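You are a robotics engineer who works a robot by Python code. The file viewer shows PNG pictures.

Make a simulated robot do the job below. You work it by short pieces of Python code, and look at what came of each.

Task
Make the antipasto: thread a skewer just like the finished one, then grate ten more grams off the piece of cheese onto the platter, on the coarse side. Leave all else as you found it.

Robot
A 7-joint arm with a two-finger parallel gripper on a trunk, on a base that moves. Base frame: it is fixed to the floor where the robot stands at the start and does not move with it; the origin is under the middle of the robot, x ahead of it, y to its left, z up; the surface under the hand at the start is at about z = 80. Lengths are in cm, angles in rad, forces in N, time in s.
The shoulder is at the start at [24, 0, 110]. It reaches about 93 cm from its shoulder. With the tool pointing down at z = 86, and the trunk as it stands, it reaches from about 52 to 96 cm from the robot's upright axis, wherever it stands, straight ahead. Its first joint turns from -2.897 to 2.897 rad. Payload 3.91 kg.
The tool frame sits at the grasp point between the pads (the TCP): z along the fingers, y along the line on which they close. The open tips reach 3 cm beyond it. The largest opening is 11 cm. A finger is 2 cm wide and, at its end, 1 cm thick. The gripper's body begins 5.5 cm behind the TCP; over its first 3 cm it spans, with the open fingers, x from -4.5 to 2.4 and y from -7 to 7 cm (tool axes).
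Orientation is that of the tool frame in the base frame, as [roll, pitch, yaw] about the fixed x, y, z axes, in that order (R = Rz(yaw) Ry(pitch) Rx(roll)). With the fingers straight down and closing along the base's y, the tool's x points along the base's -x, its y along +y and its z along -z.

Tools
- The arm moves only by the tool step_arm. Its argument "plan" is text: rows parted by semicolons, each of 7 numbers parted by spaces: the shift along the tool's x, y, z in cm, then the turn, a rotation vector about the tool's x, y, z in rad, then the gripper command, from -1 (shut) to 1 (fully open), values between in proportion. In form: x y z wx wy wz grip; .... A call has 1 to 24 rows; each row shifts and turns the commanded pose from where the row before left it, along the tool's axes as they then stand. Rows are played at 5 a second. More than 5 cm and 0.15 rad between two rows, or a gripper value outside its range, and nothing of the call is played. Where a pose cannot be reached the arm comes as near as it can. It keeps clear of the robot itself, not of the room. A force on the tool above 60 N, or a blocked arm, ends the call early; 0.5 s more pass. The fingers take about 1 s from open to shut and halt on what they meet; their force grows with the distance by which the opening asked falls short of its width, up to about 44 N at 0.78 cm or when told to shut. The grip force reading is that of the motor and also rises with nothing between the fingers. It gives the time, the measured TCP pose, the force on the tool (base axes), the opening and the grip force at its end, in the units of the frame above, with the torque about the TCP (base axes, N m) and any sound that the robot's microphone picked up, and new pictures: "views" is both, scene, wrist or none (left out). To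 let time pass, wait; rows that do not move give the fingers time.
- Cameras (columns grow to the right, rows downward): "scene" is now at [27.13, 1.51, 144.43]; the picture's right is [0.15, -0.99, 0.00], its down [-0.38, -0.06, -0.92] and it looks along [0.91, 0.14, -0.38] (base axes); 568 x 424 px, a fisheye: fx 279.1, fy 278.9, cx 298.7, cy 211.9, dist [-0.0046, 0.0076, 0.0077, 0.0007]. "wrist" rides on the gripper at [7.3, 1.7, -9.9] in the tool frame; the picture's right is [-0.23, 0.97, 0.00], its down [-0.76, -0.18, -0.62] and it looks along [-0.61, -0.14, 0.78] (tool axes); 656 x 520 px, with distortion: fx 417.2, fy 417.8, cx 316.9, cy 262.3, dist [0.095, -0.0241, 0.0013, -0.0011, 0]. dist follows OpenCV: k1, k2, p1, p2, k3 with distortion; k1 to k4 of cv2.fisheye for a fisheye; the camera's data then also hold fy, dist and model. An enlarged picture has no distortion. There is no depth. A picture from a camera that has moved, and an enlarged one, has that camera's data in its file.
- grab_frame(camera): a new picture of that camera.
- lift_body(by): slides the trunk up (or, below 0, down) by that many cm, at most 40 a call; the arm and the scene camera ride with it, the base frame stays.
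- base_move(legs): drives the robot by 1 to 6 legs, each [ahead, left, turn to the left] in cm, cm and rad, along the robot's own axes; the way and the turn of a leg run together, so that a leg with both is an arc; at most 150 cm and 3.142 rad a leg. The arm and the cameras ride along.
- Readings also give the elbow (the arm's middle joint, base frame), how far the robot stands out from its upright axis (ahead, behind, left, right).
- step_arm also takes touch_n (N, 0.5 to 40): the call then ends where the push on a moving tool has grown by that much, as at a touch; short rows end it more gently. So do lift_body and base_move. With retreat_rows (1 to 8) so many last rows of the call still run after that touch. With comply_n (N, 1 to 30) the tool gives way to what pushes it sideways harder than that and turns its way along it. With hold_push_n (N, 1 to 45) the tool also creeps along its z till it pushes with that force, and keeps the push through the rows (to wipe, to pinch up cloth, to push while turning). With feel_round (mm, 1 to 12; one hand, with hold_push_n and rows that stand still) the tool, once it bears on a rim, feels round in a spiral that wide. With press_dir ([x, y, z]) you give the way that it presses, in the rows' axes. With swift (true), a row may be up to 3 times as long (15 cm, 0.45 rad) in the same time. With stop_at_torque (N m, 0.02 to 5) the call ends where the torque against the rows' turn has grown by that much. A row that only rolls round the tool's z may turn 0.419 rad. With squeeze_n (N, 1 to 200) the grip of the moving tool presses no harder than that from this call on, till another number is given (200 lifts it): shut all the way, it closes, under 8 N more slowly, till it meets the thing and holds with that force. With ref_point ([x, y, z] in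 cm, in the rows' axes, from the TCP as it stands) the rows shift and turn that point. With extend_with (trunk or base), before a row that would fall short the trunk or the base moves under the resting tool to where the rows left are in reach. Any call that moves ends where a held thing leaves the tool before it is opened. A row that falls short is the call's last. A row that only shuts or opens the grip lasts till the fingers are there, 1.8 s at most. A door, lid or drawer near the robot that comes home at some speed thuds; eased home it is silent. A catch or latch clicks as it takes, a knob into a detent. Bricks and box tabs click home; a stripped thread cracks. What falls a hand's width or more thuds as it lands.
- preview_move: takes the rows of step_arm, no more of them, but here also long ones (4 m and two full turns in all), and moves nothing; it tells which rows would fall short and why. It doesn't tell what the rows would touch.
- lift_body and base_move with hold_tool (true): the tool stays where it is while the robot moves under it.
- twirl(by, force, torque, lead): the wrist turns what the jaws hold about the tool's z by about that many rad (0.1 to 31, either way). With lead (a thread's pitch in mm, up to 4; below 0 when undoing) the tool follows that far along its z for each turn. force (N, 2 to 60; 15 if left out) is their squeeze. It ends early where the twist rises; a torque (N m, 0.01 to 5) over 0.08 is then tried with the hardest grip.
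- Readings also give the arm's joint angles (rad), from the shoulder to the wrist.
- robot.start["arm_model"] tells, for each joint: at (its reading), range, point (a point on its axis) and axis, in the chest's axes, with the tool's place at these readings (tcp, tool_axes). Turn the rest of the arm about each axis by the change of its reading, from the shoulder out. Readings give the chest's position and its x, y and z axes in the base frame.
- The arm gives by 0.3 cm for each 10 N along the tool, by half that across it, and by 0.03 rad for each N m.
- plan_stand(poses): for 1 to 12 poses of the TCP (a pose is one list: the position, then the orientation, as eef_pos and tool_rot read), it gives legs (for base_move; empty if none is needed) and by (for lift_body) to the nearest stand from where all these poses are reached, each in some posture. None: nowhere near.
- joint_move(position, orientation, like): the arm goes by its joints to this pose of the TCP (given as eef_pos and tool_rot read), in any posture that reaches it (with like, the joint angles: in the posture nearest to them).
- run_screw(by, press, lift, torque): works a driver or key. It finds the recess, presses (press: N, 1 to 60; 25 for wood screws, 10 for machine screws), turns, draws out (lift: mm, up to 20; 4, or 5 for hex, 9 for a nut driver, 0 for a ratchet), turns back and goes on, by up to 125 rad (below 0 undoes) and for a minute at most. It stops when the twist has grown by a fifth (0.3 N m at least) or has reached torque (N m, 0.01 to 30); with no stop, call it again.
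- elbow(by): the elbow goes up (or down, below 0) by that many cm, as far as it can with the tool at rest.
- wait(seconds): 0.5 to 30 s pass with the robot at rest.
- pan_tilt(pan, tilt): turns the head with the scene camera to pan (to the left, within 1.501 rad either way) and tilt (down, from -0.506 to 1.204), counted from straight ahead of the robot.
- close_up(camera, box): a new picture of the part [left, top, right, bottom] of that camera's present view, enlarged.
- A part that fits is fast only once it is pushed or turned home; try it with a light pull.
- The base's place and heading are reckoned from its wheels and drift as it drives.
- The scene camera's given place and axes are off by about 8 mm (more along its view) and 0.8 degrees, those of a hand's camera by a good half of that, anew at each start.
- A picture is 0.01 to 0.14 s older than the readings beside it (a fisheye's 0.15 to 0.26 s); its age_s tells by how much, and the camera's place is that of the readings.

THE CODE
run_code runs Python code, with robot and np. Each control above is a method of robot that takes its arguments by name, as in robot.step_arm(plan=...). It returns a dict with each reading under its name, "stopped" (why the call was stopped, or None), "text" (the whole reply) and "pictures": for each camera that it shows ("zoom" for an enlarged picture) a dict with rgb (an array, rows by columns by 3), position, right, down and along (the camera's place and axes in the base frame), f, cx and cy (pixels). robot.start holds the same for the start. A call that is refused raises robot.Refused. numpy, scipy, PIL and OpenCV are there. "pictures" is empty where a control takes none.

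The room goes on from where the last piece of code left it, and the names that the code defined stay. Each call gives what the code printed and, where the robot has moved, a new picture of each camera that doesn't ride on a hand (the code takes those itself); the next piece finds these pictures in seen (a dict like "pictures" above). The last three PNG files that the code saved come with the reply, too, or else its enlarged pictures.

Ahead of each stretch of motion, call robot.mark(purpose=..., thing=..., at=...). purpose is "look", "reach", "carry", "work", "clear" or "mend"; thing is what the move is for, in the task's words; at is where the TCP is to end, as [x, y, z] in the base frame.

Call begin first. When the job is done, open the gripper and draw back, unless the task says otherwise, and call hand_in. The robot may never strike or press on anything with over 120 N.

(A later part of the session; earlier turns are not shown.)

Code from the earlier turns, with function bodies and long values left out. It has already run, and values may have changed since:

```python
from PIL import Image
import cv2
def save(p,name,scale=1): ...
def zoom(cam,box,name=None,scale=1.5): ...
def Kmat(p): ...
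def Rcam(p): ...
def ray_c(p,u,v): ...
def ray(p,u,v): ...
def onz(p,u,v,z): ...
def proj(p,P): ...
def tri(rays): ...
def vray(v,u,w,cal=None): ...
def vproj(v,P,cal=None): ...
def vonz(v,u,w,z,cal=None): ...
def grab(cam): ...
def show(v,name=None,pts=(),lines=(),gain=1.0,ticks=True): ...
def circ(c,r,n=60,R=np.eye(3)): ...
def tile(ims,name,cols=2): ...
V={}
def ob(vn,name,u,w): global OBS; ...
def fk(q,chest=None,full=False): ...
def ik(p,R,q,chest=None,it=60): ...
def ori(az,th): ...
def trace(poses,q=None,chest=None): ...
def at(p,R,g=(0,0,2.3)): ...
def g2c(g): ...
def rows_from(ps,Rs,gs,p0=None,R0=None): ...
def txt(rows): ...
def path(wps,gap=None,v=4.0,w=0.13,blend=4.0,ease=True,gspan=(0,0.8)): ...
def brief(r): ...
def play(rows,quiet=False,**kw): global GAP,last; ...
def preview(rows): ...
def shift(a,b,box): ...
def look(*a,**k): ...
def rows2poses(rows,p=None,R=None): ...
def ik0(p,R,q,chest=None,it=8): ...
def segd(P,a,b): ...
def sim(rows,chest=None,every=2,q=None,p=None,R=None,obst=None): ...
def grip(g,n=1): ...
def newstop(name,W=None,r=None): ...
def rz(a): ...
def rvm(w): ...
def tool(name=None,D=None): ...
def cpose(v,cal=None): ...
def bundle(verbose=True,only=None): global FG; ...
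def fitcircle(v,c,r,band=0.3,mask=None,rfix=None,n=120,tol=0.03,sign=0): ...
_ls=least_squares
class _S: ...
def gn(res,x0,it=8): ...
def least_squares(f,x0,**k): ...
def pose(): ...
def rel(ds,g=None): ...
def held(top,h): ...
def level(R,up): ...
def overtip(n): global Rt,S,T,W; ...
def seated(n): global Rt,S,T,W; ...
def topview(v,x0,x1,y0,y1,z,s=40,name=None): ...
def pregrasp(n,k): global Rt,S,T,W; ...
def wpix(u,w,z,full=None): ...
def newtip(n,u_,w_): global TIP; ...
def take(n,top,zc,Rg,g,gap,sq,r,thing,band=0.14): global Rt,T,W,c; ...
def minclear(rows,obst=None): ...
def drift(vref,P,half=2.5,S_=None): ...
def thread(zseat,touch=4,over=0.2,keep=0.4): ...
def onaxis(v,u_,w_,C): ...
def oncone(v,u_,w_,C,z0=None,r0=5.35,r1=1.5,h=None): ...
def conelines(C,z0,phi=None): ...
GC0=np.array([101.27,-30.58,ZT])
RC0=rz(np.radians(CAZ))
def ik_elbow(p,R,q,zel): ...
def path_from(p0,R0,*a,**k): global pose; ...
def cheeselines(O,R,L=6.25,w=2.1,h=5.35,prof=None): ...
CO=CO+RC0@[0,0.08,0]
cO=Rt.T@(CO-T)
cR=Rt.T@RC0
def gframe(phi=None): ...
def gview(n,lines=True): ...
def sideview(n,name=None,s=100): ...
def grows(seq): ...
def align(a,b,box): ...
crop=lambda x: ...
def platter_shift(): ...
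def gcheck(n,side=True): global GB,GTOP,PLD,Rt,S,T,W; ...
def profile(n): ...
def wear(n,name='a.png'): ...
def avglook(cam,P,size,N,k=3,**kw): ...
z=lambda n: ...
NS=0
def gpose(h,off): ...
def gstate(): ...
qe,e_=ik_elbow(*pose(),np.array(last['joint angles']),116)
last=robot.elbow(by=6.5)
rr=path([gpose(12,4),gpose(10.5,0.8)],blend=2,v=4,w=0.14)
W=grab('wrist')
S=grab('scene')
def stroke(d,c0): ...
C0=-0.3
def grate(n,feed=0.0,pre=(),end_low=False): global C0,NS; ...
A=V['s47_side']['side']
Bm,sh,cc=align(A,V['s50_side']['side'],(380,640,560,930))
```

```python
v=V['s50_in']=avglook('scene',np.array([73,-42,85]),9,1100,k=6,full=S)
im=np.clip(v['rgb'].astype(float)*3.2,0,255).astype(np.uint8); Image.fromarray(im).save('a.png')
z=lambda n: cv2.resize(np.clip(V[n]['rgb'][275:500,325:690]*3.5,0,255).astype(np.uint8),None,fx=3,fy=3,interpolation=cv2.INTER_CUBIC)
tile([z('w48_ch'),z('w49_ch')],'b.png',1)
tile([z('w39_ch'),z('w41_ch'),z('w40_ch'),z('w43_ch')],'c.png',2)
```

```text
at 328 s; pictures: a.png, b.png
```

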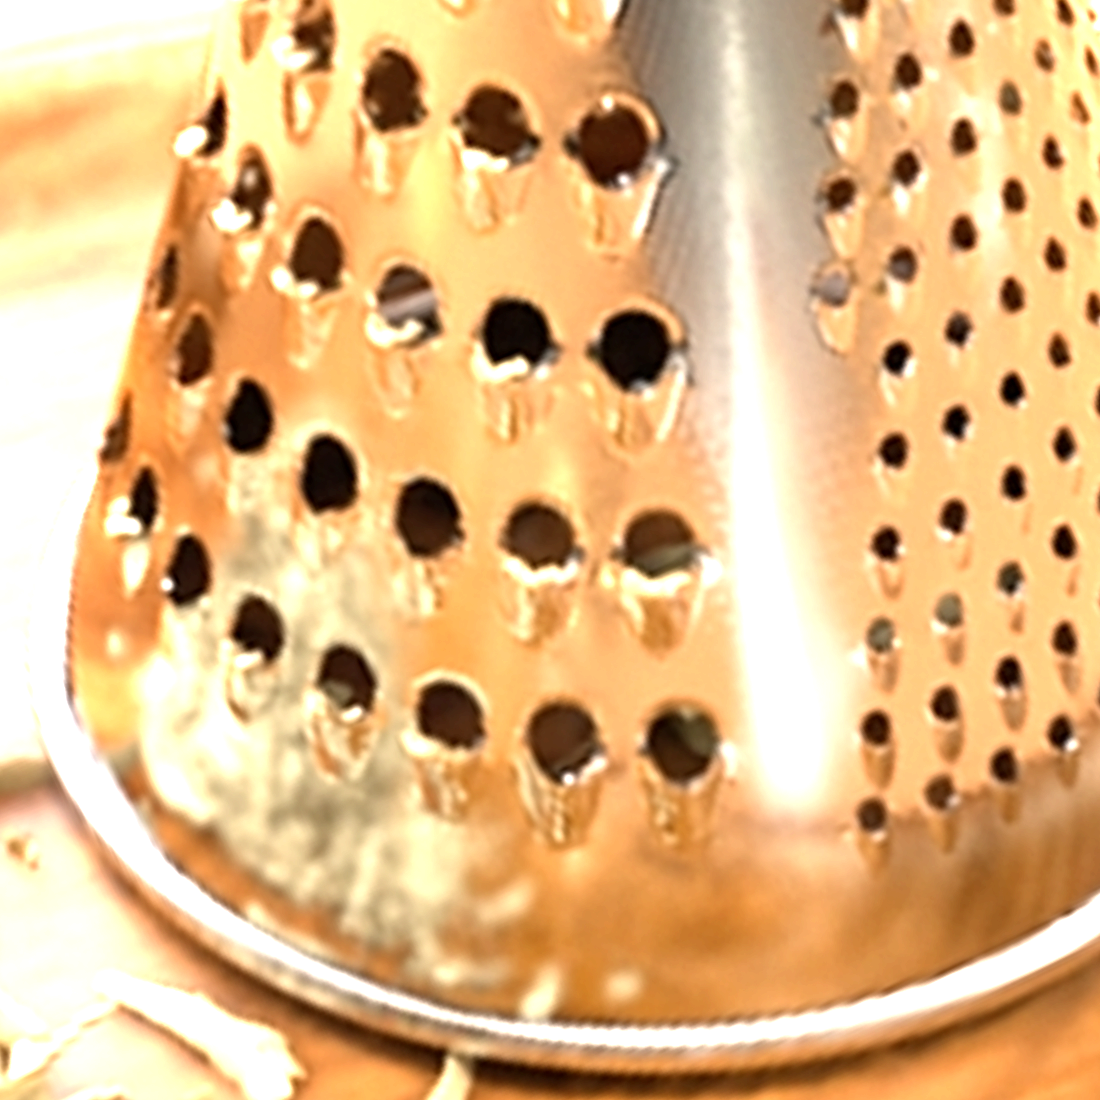

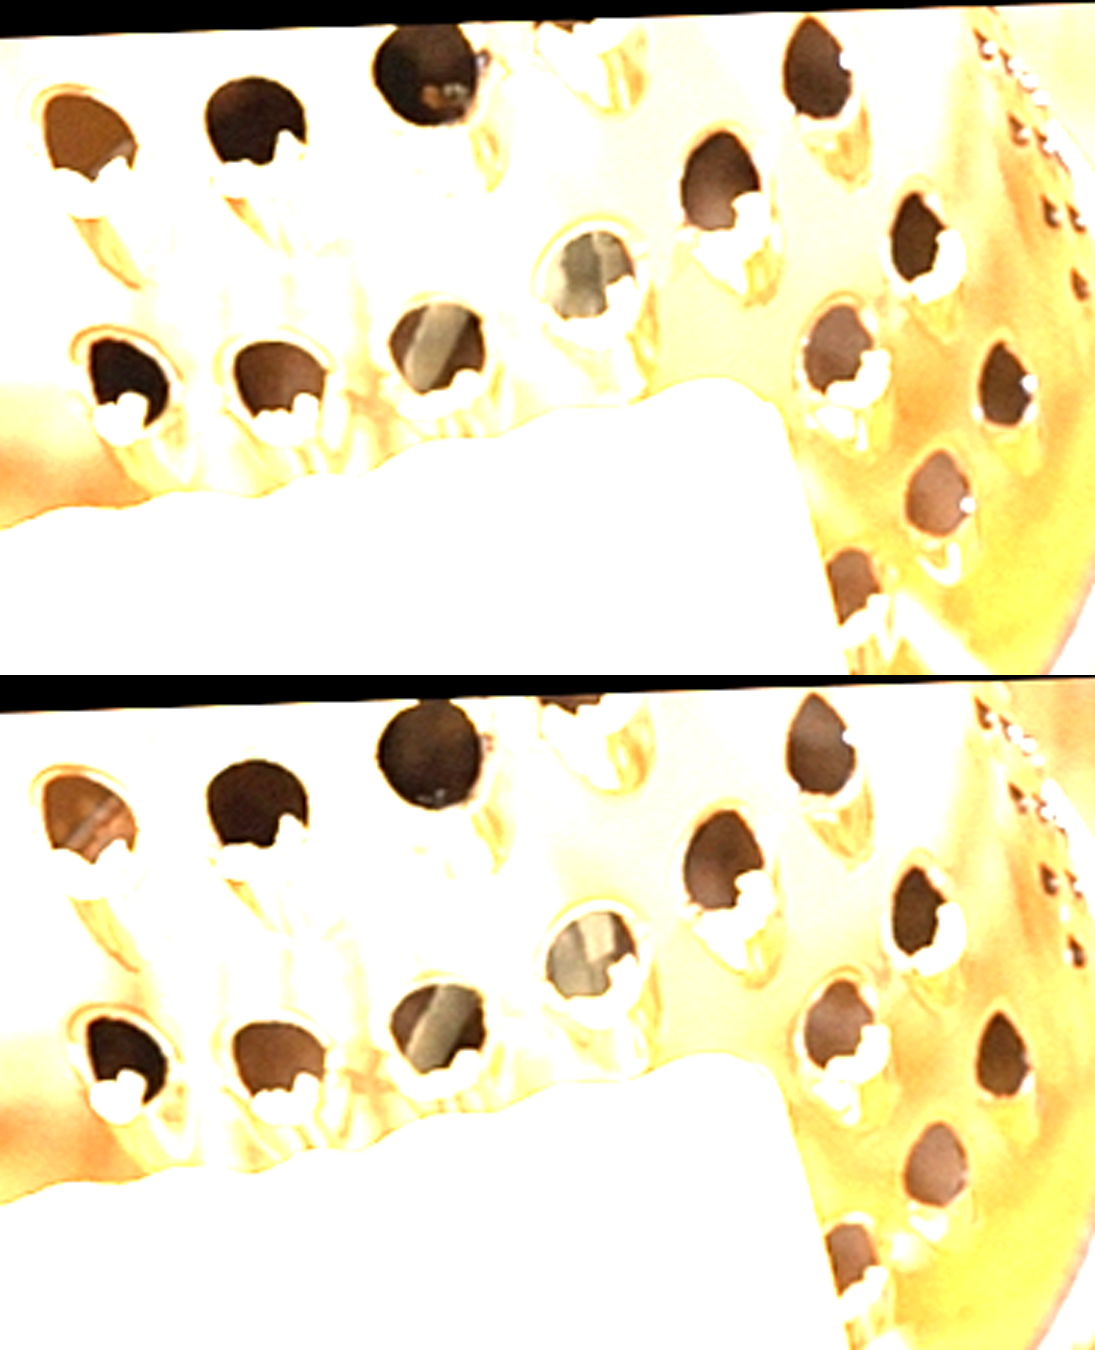

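```python
GP=np.array([75.33,-44.95,80.86]); AL=np.radians(13.0); PITCH=12.5
play(path([gpose(9.2,0.75)],v=2,w=0.1),quiet=True); W=grab('wrist'); newstop('51',W); S=grab('scene'); gstate(); sideview('51')
play(grows([(8.9,0.55)]+[(h,o) for h,o in zip(np.linspace(8.5,3.3,14),np.linspace(0.45,0.05,14))]),touch_n=7)
gcheck('52')
```

```text
stop 51 cam-eef [ 0.004 -0.08   0.026] fk-eef [-0.042 -0.001  0.037] fkR [-0.     0.001  0.001] chest [14.05, 0.05, 110.07]
h 9.15 off 0.92 side 0.03 | Fn -0.57 Ft 0.31 Fside 0.37
t: 336.9 | eef_pos: [75.74, -36.04, 89.08] | tool_rot: [-3.14, -0.653, -1.621] | contact_force: [0.2, 0.3, -1.4] | torque: [0.0, -0.01, -0.03] | finger_gap: 4.39 | finger_force: 21.8 | joints allow a turn about the tool's z of: [2.443, -4.538]
stop 52 cam-eef [ 0.211 -0.008  0.015] fk-eef [ 0.034 -0.032 -0.012] fkR [-0.001 -0.001  0.001] chest [13.9, -0.07, 110.18]
h 3.25 off 0.10 side -0.03 | Fn 0.32 Ft -0.00 Fside -0.18
base [ 75.307 -45.151  81.06 ] 27
top [ 75.625 -44.645] 0.99
platter shift [-0.25 -1.6 ] 0.79
at 339 s; pictures: scene, a.png, b.png, c.png
```

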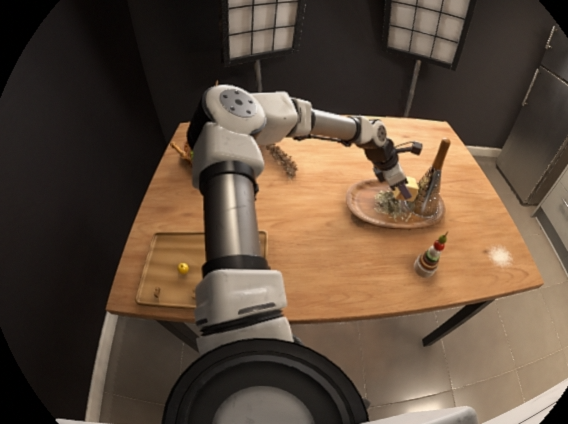

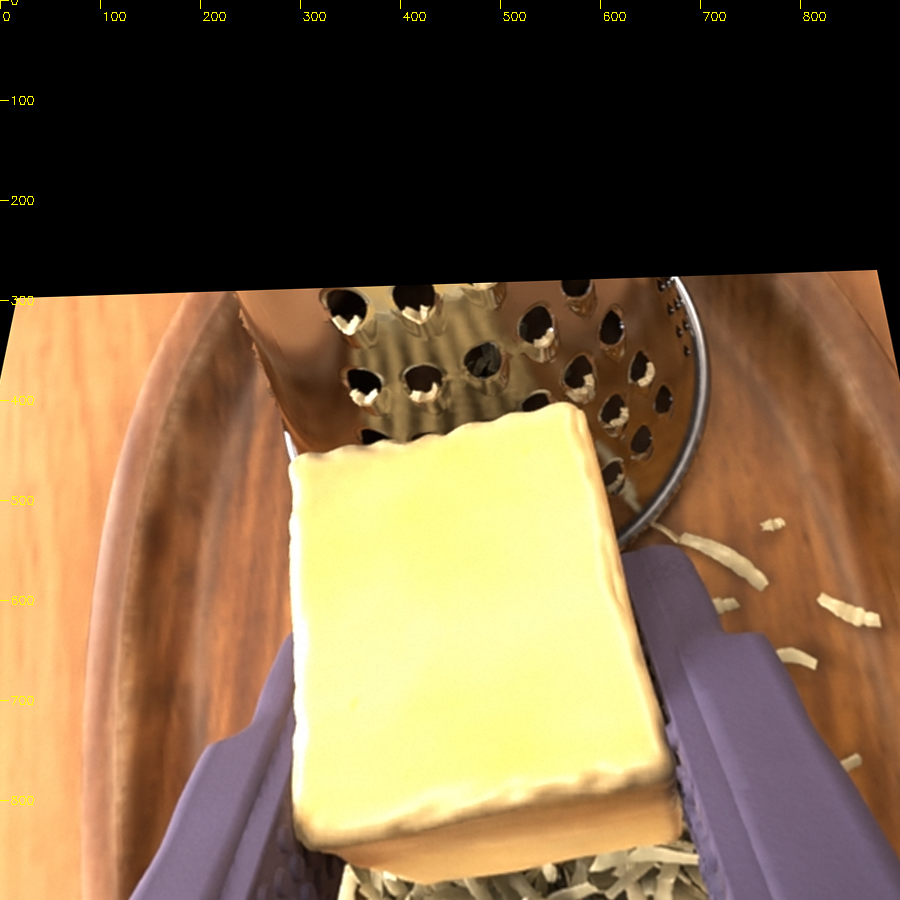

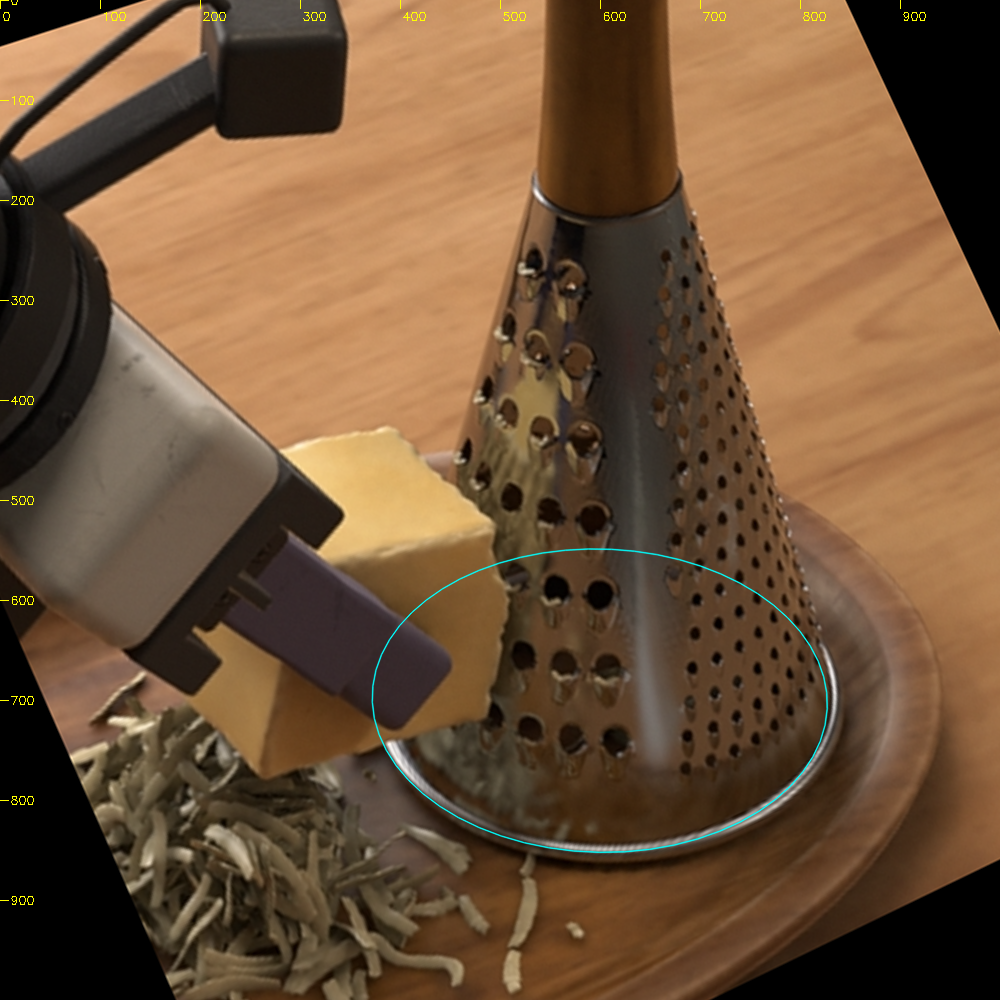

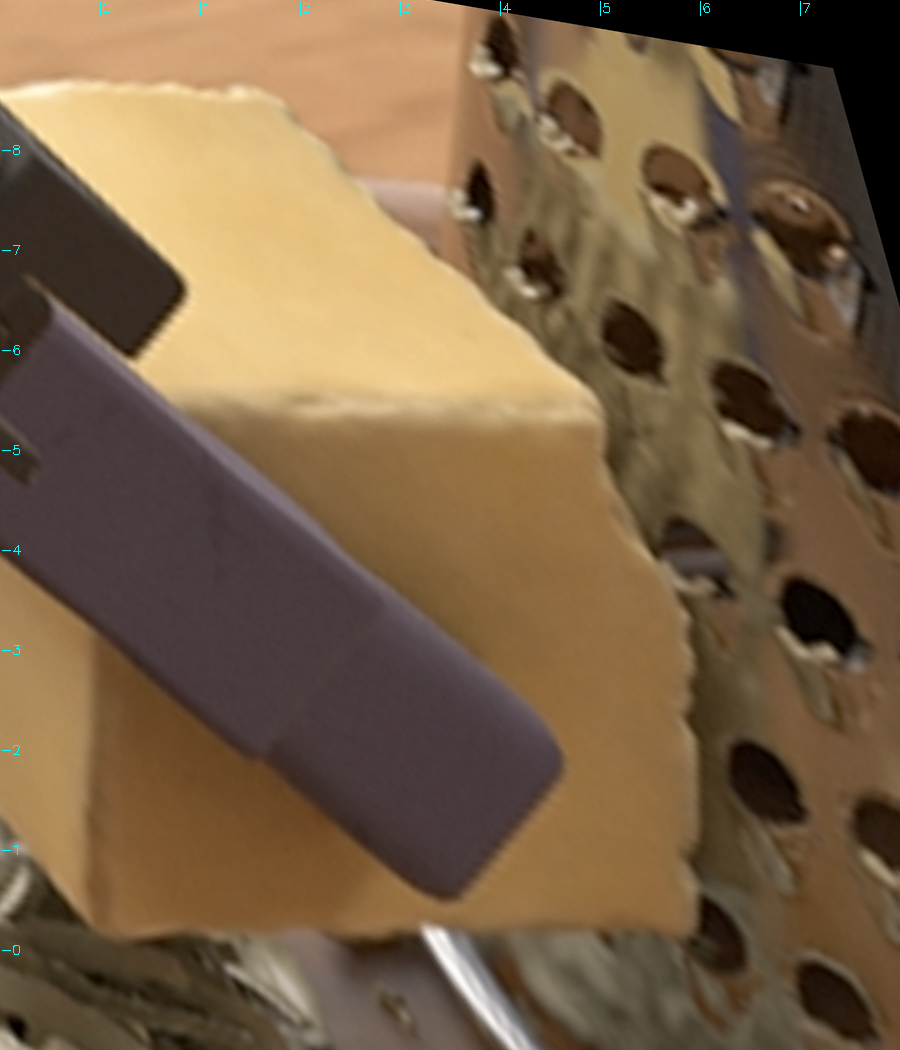

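```python
from scipy import ndimage as ndi
hp31=[(384,303),(473,315),(345,391),(424,416),(507,409),(319,463),(386,497),(463,503),(535,485),(291,525),(352,562),(423,580),(496,578),(561,553),(267,577),(322,617),(385,643),(454,651),(521,640),(582,611),(249,623),(297,663),(354,694),(416,708),(482,708),(545,692),(602,663),(231,664),(273,707),(326,739),(385,759),(446,765),(507,760),(566,740),(619,708)]
def conehit(v,u_,w_,C):
    o,d_=vray(v,u_,w_); P=o+np.outer(np.arange(3,60,0.003),d_)-C; return P[np.argmax(np.linalg.norm(P[:,:2],axis=1)<5.25-0.2535*P[:,2])]
HM=np.array([conehit(V['w31_gr'],*p_,GC0) for p_ in hp31])@rz(np.radians(182))   # coarse side along +x
def blobs(v):
    g=cv2.GaussianBlur(v['rgb'].astype(np.float32).mean(2),(0,0),1.0); bg=cv2.morphologyEx(g,cv2.MORPH_CLOSE,cv2.getStructuringElement(cv2.MORPH_ELLIPSE,(45,45))); bg=cv2.medianBlur(bg.astype(np.uint8),21)
    m=ndi.binary_opening((g<0.58*bg)&(g<62),iterations=2); lab,n=ndi.label(m); out=[]
    for i in range(1,n+1):
        yy,xx=np.nonzero(lab==i)
        if 120<len(yy)<1600 and np.ptp(xx)<48 and np.ptp(yy)<48: out.append(((xx.min()+xx.max())/2,(yy.min()+yy.max())/2))
    return np.array(out)
def gfit(n,C,phi0=None):
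    v=V['w%s_ch'%n]; Bl=blobs(v); best=None
    mk=lambda x:(np.array(C)+x[:3],rvm([x[3],x[4],0])@rz(x[5]))
    rim=None
    for ph in np.radians(np.arange(80,120,3) if phi0 is None else [phi0]):
        x=np.r_[0,0,0,0,0,ph]
        for thr in(22,14,8):
            P,R=mk(x); uv=vproj(v,P+HM@R.T); D=np.linalg.norm(uv[:,None]-Bl[None],axis=2); j=D.argmin(0); ok=D.min(0)<thr
            f=lambda x:(lambda P,R:np.r_[(vproj(v,P+HM[j[ok]]@R.T)-Bl[ok]).ravel()/1.5,x[:5]/[.4,.4,.15,.02,.02]])(*mk(x))
            s=_ls(f,x,loss='soft_l1'); x=s.x
        sc=ok.sum()*3-s.cost
        if best is None or sc>best[0]: best=(sc,x,ok.sum(),s.cost)
    sc,x,k,cost=best; P,R=mk(x); T_,R_=tool(v['stop']); Oc=T_+R_@cO; Rk=R_@cR
    th=np.linspace(-1,1,200); us=[]
    for hc in(0.1,3.0):
        hh=np.linspace(0,14.6,300); TH,HH=np.meshgrid(th,hh); r_=5.25-0.2535*HH; Q=(P+np.dstack([r_*np.cos(TH),r_*np.sin(TH),HH])@R.T-Oc)@Rk; mm=abs(Q[...,2]-hc)<0.04; us.append(Q[mm][:,0].min())
    print(n,'holes',k,'cost %.1f'%cost,'base',P,'tilt',np.degrees(x[3:5]).round(1),'phi %.0f'%np.degrees(x[5]),'cone at u (bottom, top of face) %.2f %.2f'%tuple(us)); return P,R,us
for n,C in[('38',[75.63,-41.96]),('39',[75.35,-42.55]),('40',[75.4,-43.2]),('41',[75.43,-43.7]),('43',[75.4,-43.95]),('48',[75.38,-44.45]),('49',[75.34,-45.0]),('52',[75.31,-45.05])]: gfit(n,C+[80.9])
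```

```text
38 holes 14 cost 12.6 base [ 75.34  -42.129  80.818] tilt [0.7 0.7] phi 88 cone at u (bottom, top of face) 6.65 6.68
39 holes 15 cost 18.0 base [ 75.071 -42.589  80.797] tilt [0.3 0.3] phi 90 cone at u (bottom, top of face) 6.66 6.69
40 holes 16 cost 18.7 base [ 74.909 -43.287  80.96 ] tilt [0.  2.1] phi 91 cone at u (bottom, top of face) 6.66 6.67
41 holes 16 cost 16.7 base [ 75.03  -43.807  80.97 ] tilt [-1.   1.4] phi 92 cone at u (bottom, top of face) 6.72 6.66
43 holes 14 cost 8.6 base [ 75.073 -43.904  81.009] tilt [0.1 1.3] phi 98 cone at u (bottom, top of face) 6.58 6.57
48 holes 14 cost 9.2 base [ 75.016 -44.501  80.953] tilt [0.4 0.9] phi 99 cone at u (bottom, top of face) 6.62 7.37
49 holes 14 cost 9.1 base [ 74.871 -45.074  80.975] tilt [-0.6  1.3] phi 98 cone at u (bottom, top of face) 6.62 7.31
52 holes 15 cost 9.2 base [ 74.92  -45.159  80.867] tilt [-1.   1.4] phi 98 cone at u (bottom, top of face) 6.56 6.59
at 339 s; pictures: none, as the robot has not moved
```

```python
C0=0.10
play(grows([(3.5,C0+0.5),(6,C0+0.7),(8.8,C0+0.6),(9.0,C0+0.3)]),quiet=True); gstate()
hs=np.linspace(8.6,3.3,13); dep=np.interp(-hs,[-8.6,-7.3,-3.3],[-0.05,0.15,0.37])
play(grows([(h,C0-d_) for h,d_ in zip(hs,dep)]),touch_n=7)
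gcheck('53'); gf=gfit('53',[75.2,-45.3,80.9],98)
z=lambda n: cv2.resize(np.clip(V[n]['rgb'][275:500,315:690]*3.0,0,255).astype(np.uint8),None,fx=2.6,fy=2.6,interpolation=cv2.INTER_CUBIC)
tile([z('w52_ch'),z('w53_ch')],'a.png',1)
```

```text
h 9.18 off 0.45 side -0.08 | Fn -0.13 Ft 0.20 Fside -0.61
t: 346.3 | eef_pos: [75.75, -36.34, 88.91] | tool_rot: [3.135, -0.66, -1.619] | contact_force: [0.4, 4.0, 0.8] | torque: [0.06, -0.02, 0.01] | finger_gap: 4.39 | finger_force: 22.0 | joints allow a turn about the tool's z of: [2.443, -4.538]
stop 53 cam-eef [ 0.05   0.06  -0.105] fk-eef [ 0.024  0.065 -0.094] fkR [ 0.001  0.001 -0.001] chest [13.94, -0.02, 110.15]
h 3.15 off -0.24 side 0.05 | Fn 4.42 Ft 1.31 Fside -0.19
base [ 75.33  -45.581  81.06 ] 21
top [ 75.575 -44.72 ] 0.99
platter shift [-0.275 -1.75 ] 0.78
53 holes 15 cost 12.1 base [ 74.853 -45.577  80.927] tilt [-1.6  1.4] phi 98 cone at u (bottom, top of face) 6.59 6.61
at 348 s; pictures: scene, b.png, c.png, a.png
```

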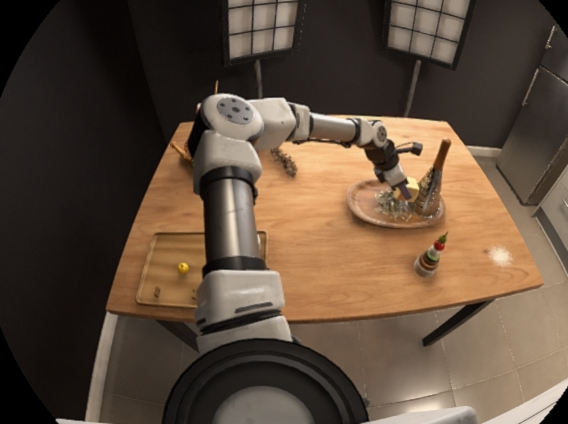

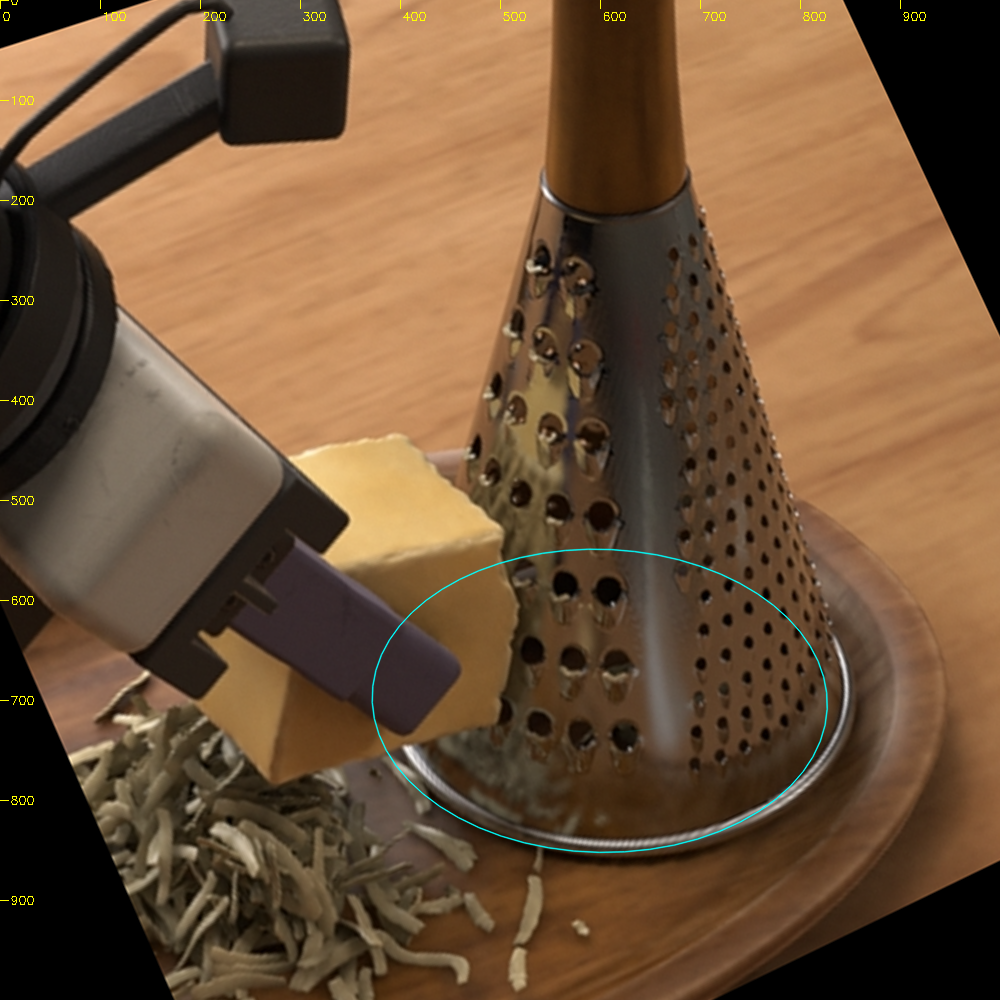

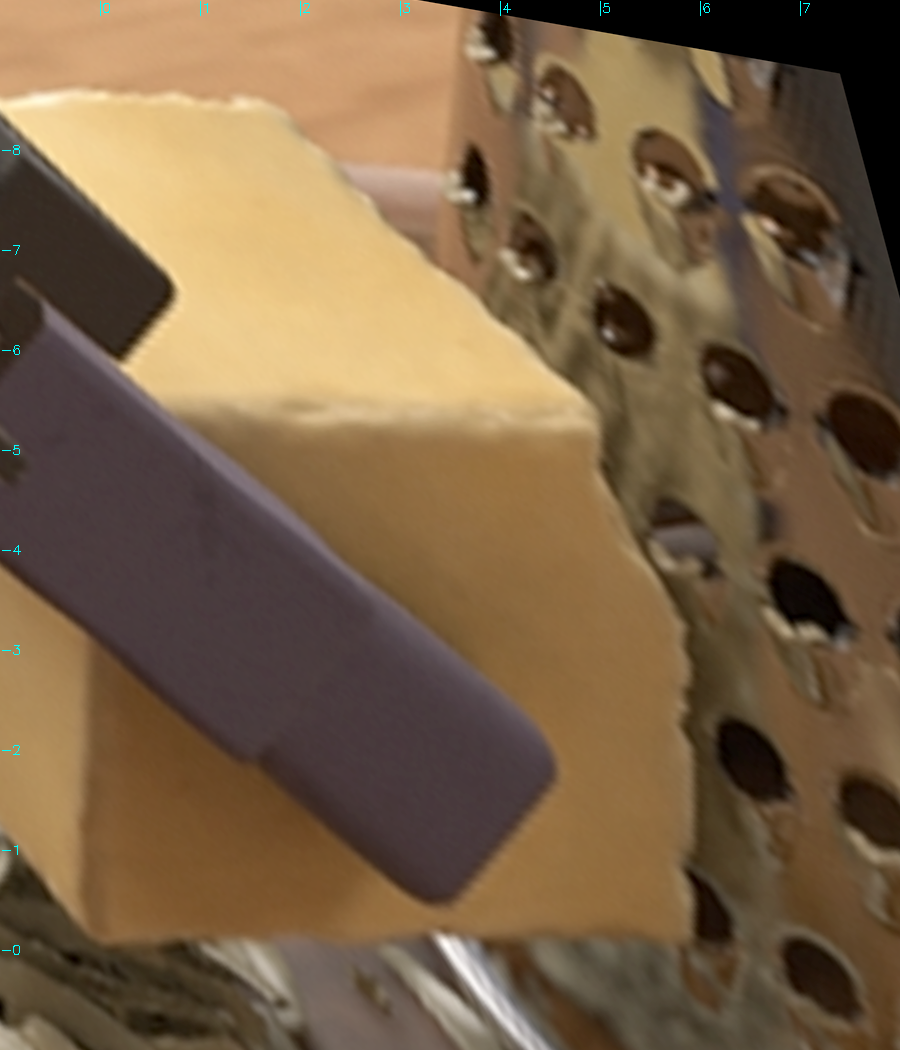

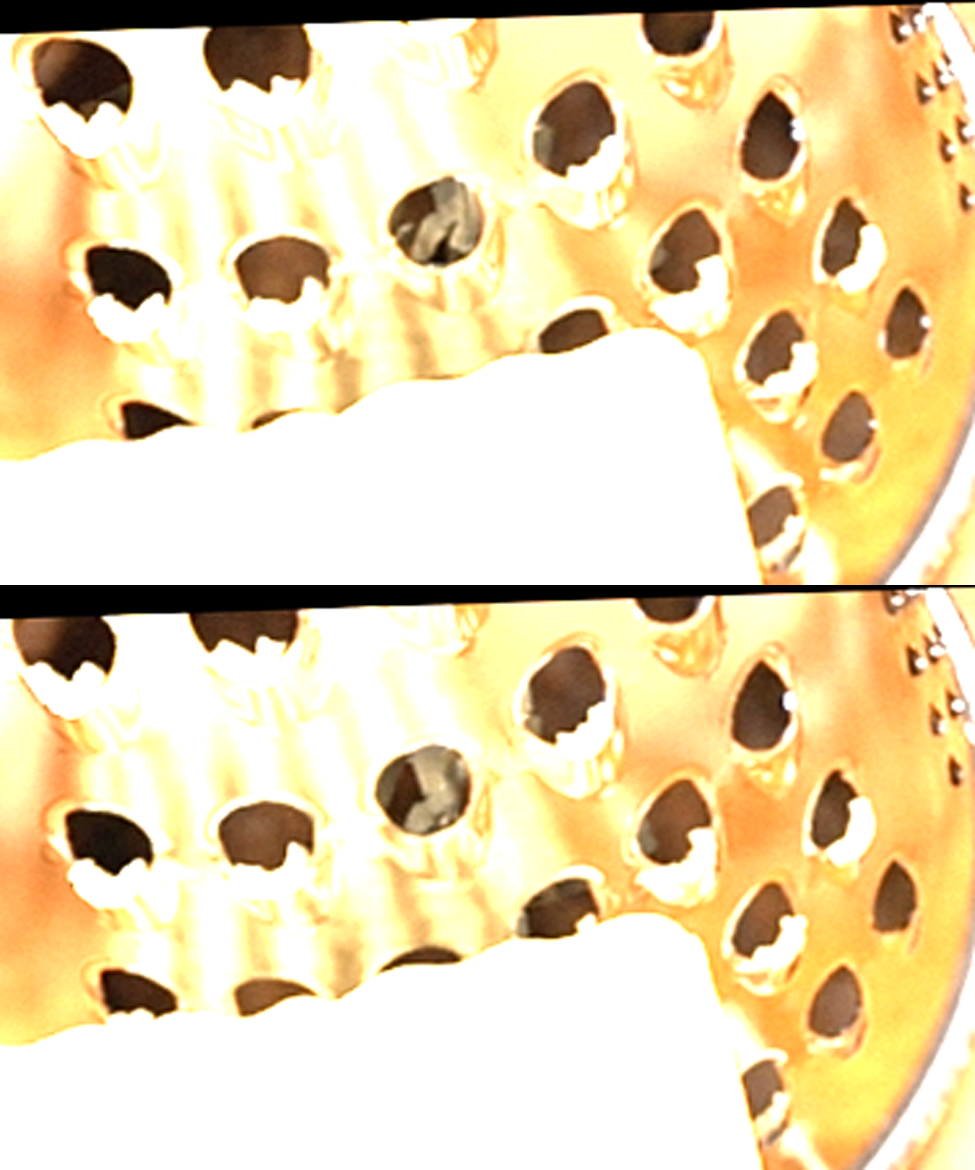

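```python
last=robot.wait(seconds=1.5); brief(last); gstate()
A=V['s52_side']['side']; Bm,sh,cc=align(A,V['s53_side']['side'],(380,640,560,930)); A2,_,_=align(A,V['s41_side']['side'],(380,640,560,930)); tile([crop(A2),crop(A),crop(Bm)],'c.png',3)
```

```text
t: 353.0 | eef_pos: [75.75, -36.38, 88.88] | tool_rot: [3.135, -0.659, -1.619] | contact_force: [-0.6, 1.5, -0.6] | mean force: [0.52, 2.4, -0.05] | torque: [0.08, -0.02, 0.02] | finger_gap: 4.39 | finger_force: 21.8
h 3.16 off -0.29 side 0.06 | Fn 2.68 Ft 0.84 Fside -0.39
at 353 s; pictures: scene, c.png
```

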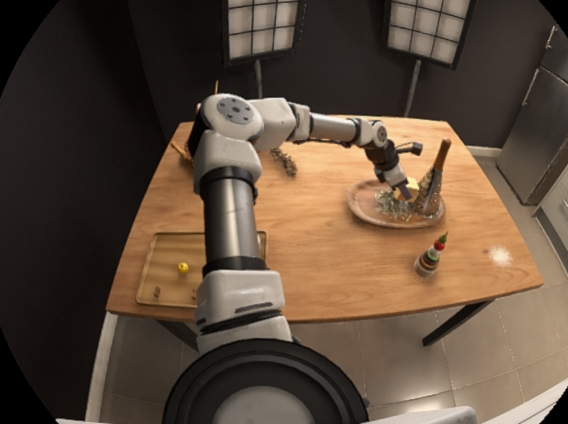

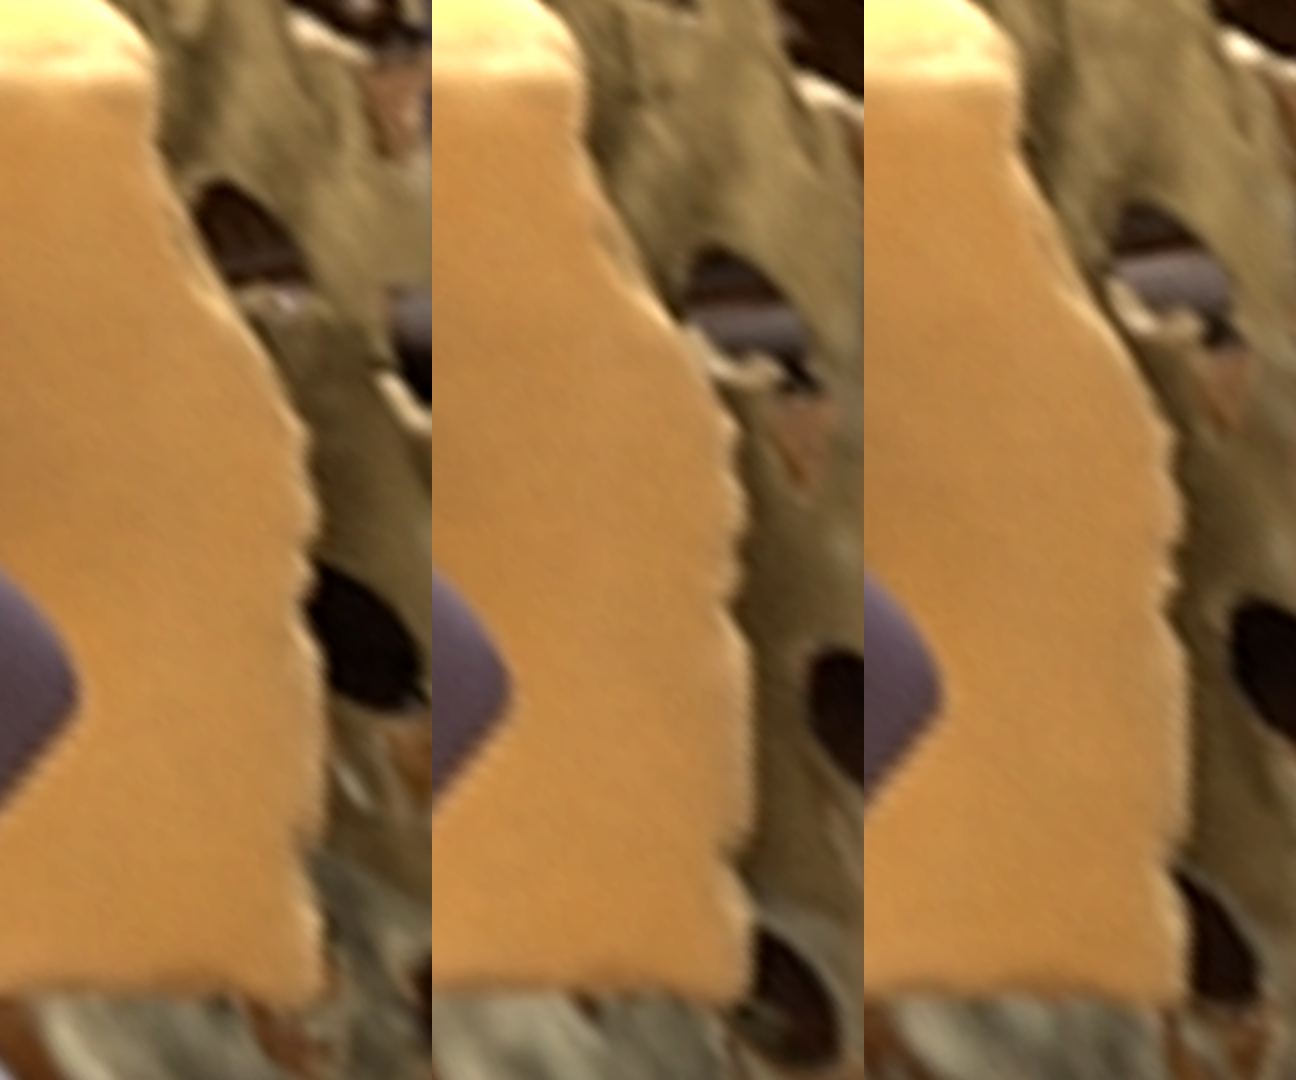

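```python
def incheese(v,u_,w_,axis,val,O=None,R=None):
    if O is None: T_,R_=tool(v['stop']); O,R=T_+R_@cO,R_@cR
    o,d_=vray(v,u_,w_); o=R.T@(o-O); d_=R.T@d_; return (o+d_*(val-o[axis])/d_[axis]).round(2)
v=V['s46_face']
print('bottom edge',[incheese(v,*p_,2,0.1) for p_ in[(482,932),(530,885),(565,862),(635,783),(672,745),(738,672)]])
print('top edge',[incheese(v,*p_,2,5.3) for p_ in[(378,402),(500,275),(625,150)]])
print('near side',[incheese(v,*p_,1,-2.15) for p_ in[(482,932),(490,760),(483,635),(375,450),(378,402)]])
print('far side',[incheese(v,*p_,1,2.15) for p_ in[(738,672),(733,560),(745,410),(625,150)]])
v=V['s30_ch']; O=CO+RC0@[0,-0.05,0]
print('table far side',[incheese(v,*p_,1,2.15,O,RC0) for p_ in[(190,412),(187,350),(178,280),(220,222),(455,768),(452,535)]])
print('table bottom',[incheese(v,*p_,2,0.05,O,RC0) for p_ in[(190,412),(455,768),(748,607)]],'top',[incheese(v,*p_,2,5.3,O,RC0) for p_ in[(220,218),(452,530),(763,362),(530,80)]])
print([incheese(V['w37_top'],*p_,2,5.3) for p_ in[(190,262),(430,226),(665,168),(215,885),(810,780)]])
```

```text
bottom edge [array([ 5.91, -2.2 ,  0.1 ]), array([ 5.99, -1.45,  0.1 ]), array([ 6.12, -1.03,  0.1 ]), array([6.18, 0.23, 0.1 ]), array([6.24, 0.86, 0.1 ]), array([6.3 , 2.08, 0.1 ])]
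top edge [array([ 5.01, -2.22,  5.3 ]), array([ 5.08, -0.13,  5.3 ]), array([5.19, 2.04, 5.3 ])]
near side [array([ 5.89, -2.15,  0.06]), array([ 5.97, -2.15,  1.92]), array([ 5.92, -2.15,  3.2 ]), array([ 4.94, -2.15,  4.76]), array([ 4.98, -2.15,  5.25])]
far side [array([6.27, 2.15, 0.04]), array([6.21, 2.15, 1.25]), array([6.3 , 2.15, 2.88]), array([5.14, 2.15, 5.22])]
table far side [array([ 6.31,  2.15, -0.05]), array([6.27, 2.15, 1.39]), array([6.38, 2.15, 2.77]), array([5.21, 2.15, 5.36]), array([0.02, 2.15, 0.06]), array([0.09, 2.15, 5.24])]
table bottom [array([6.25, 2.18, 0.05]), array([0.03, 2.15, 0.05]), array([ 0.03, -2.17,  0.05])] top [array([5.3, 2.1, 5.3]), array([0.12, 2.13, 5.3 ]), array([ 0.14, -2.17,  5.3 ]), array([ 5.05, -2.12,  5.3 ])]
[array([5.34, 2.06, 5.3 ]), array([ 5.1 , -0.09,  5.3 ]), array([ 5.1, -2.1,  5.3]), array([0.05, 2.14, 5.3 ]), array([ 0.06, -2.1 ,  5.3 ])]
at 353 s; pictures: none, as the robot has not moved
```

```python
GP=np.array([75.25,-45.5,80.86]); AL=np.radians(12.6); PITCH=12.5; W=grab('wrist'); newstop('53b',W); h_,C0=gstate()
def stroke(d,c0):
    prof=[(9.2,0.2),(8.4,0.0),(7.6,-0.05),(6.8,-0.08),(6.0,-0.1),(5.2,-0.12),(4.4,-0.14),(3.6,-0.15),(3.0,0.3),(5.0,0.75),(8.6,0.75),(9.8,0.55)]
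    return [(h,c0+o) for h,o in prof]
def grate(n,feed,first=True):
    """n strokes, starting and ending at the foot of the stroke"""
    global C0,NS
    seq=[]
    for i in range(n):
        s_=stroke(0,C0); seq+=s_[8:]+s_[:8]; C0-=feed; NS+=1
    seq[0]=(3.3,seq[0][1]+0.15); rr=grows(seq); cuts=[0]+list(range(16,len(rr),24))+[len(rr)]
    for a,b in zip(cuts[:-1],cuts[1:]):
        r_=play(rr[a:b],quiet=True); print('cmd %.2f'%seq[b-1][1],end=' '); gstate()
        extra=[l for l in r_['text'].split('\n') if 'sound' in l or 'heard' in l]
        if extra: print(extra); break
        if r_['stopped']: break
def review(n,prev):
    gcheck(n); gf=gfit(n,[GB[0]-0.4,GB[1],80.9],98)
    tile([z('w%s_ch'%prev),z('w%s_ch'%n)],'a.png',1)
    A=V['s52_side']['side']; Bm,sh,cc=align(A,V['s%s_side'%n]['side'],(380,640,560,930)); tile([crop(A),crop(Bm),crop(np.dstack([A[...,0],Bm[...,0],Bm[...,0]]))],'c.png',3)
    return gf
grate(6,0.15); GB=GB+[-0.08,-0.6,0]; gf=review('54','53')
```

```text
stop 53b cam-eef [-0.006 -0.021  0.024] fk-eef [-0.024  0.029 -0.137] fkR [ 0.001  0.003 -0.002] chest [13.94, -0.02, 110.15]
h 3.05 off 0.22 side 0.02 | Fn 2.68 Ft 0.86 Fside -0.39
cmd 0.62 h 9.84 off 0.71 side 0.00 | Fn 1.11 Ft 0.23 Fside -0.55
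cmd 0.32 h 9.55 off 0.37 side -0.06 | Fn 0.77 Ft 0.31 Fside 0.34
cmd 0.02 h 9.89 off 0.01 side 0.14 | Fn 1.38 Ft 1.10 Fside -0.14
cmd -0.68 h 3.63 off -0.63 side 0.07 | Fn 0.60 Ft 1.06 Fside 0.82
stop 54 cam-eef [ 0.052 -0.015  0.006] fk-eef [-0.081  0.047 -0.066] fkR [-0.  0. -0.] chest [14.02, -0.04, 110.1]
h 3.64 off -0.64 side 0.06 | Fn 0.60 Ft 1.06 Fside 0.82
base [ 75.176 -46.422  81.06 ] 20
top [ 75.45 -45.72] 0.98
platter shift [-0.475 -2.65 ] 0.79
54 holes 14 cost 10.6 base [ 74.816 -46.404  80.911] tilt [-0.9  1.4] phi 98 cone at u (bottom, top of face) 6.52 6.55
at 375 s; pictures: scene, b.png, a.png, c.png
```

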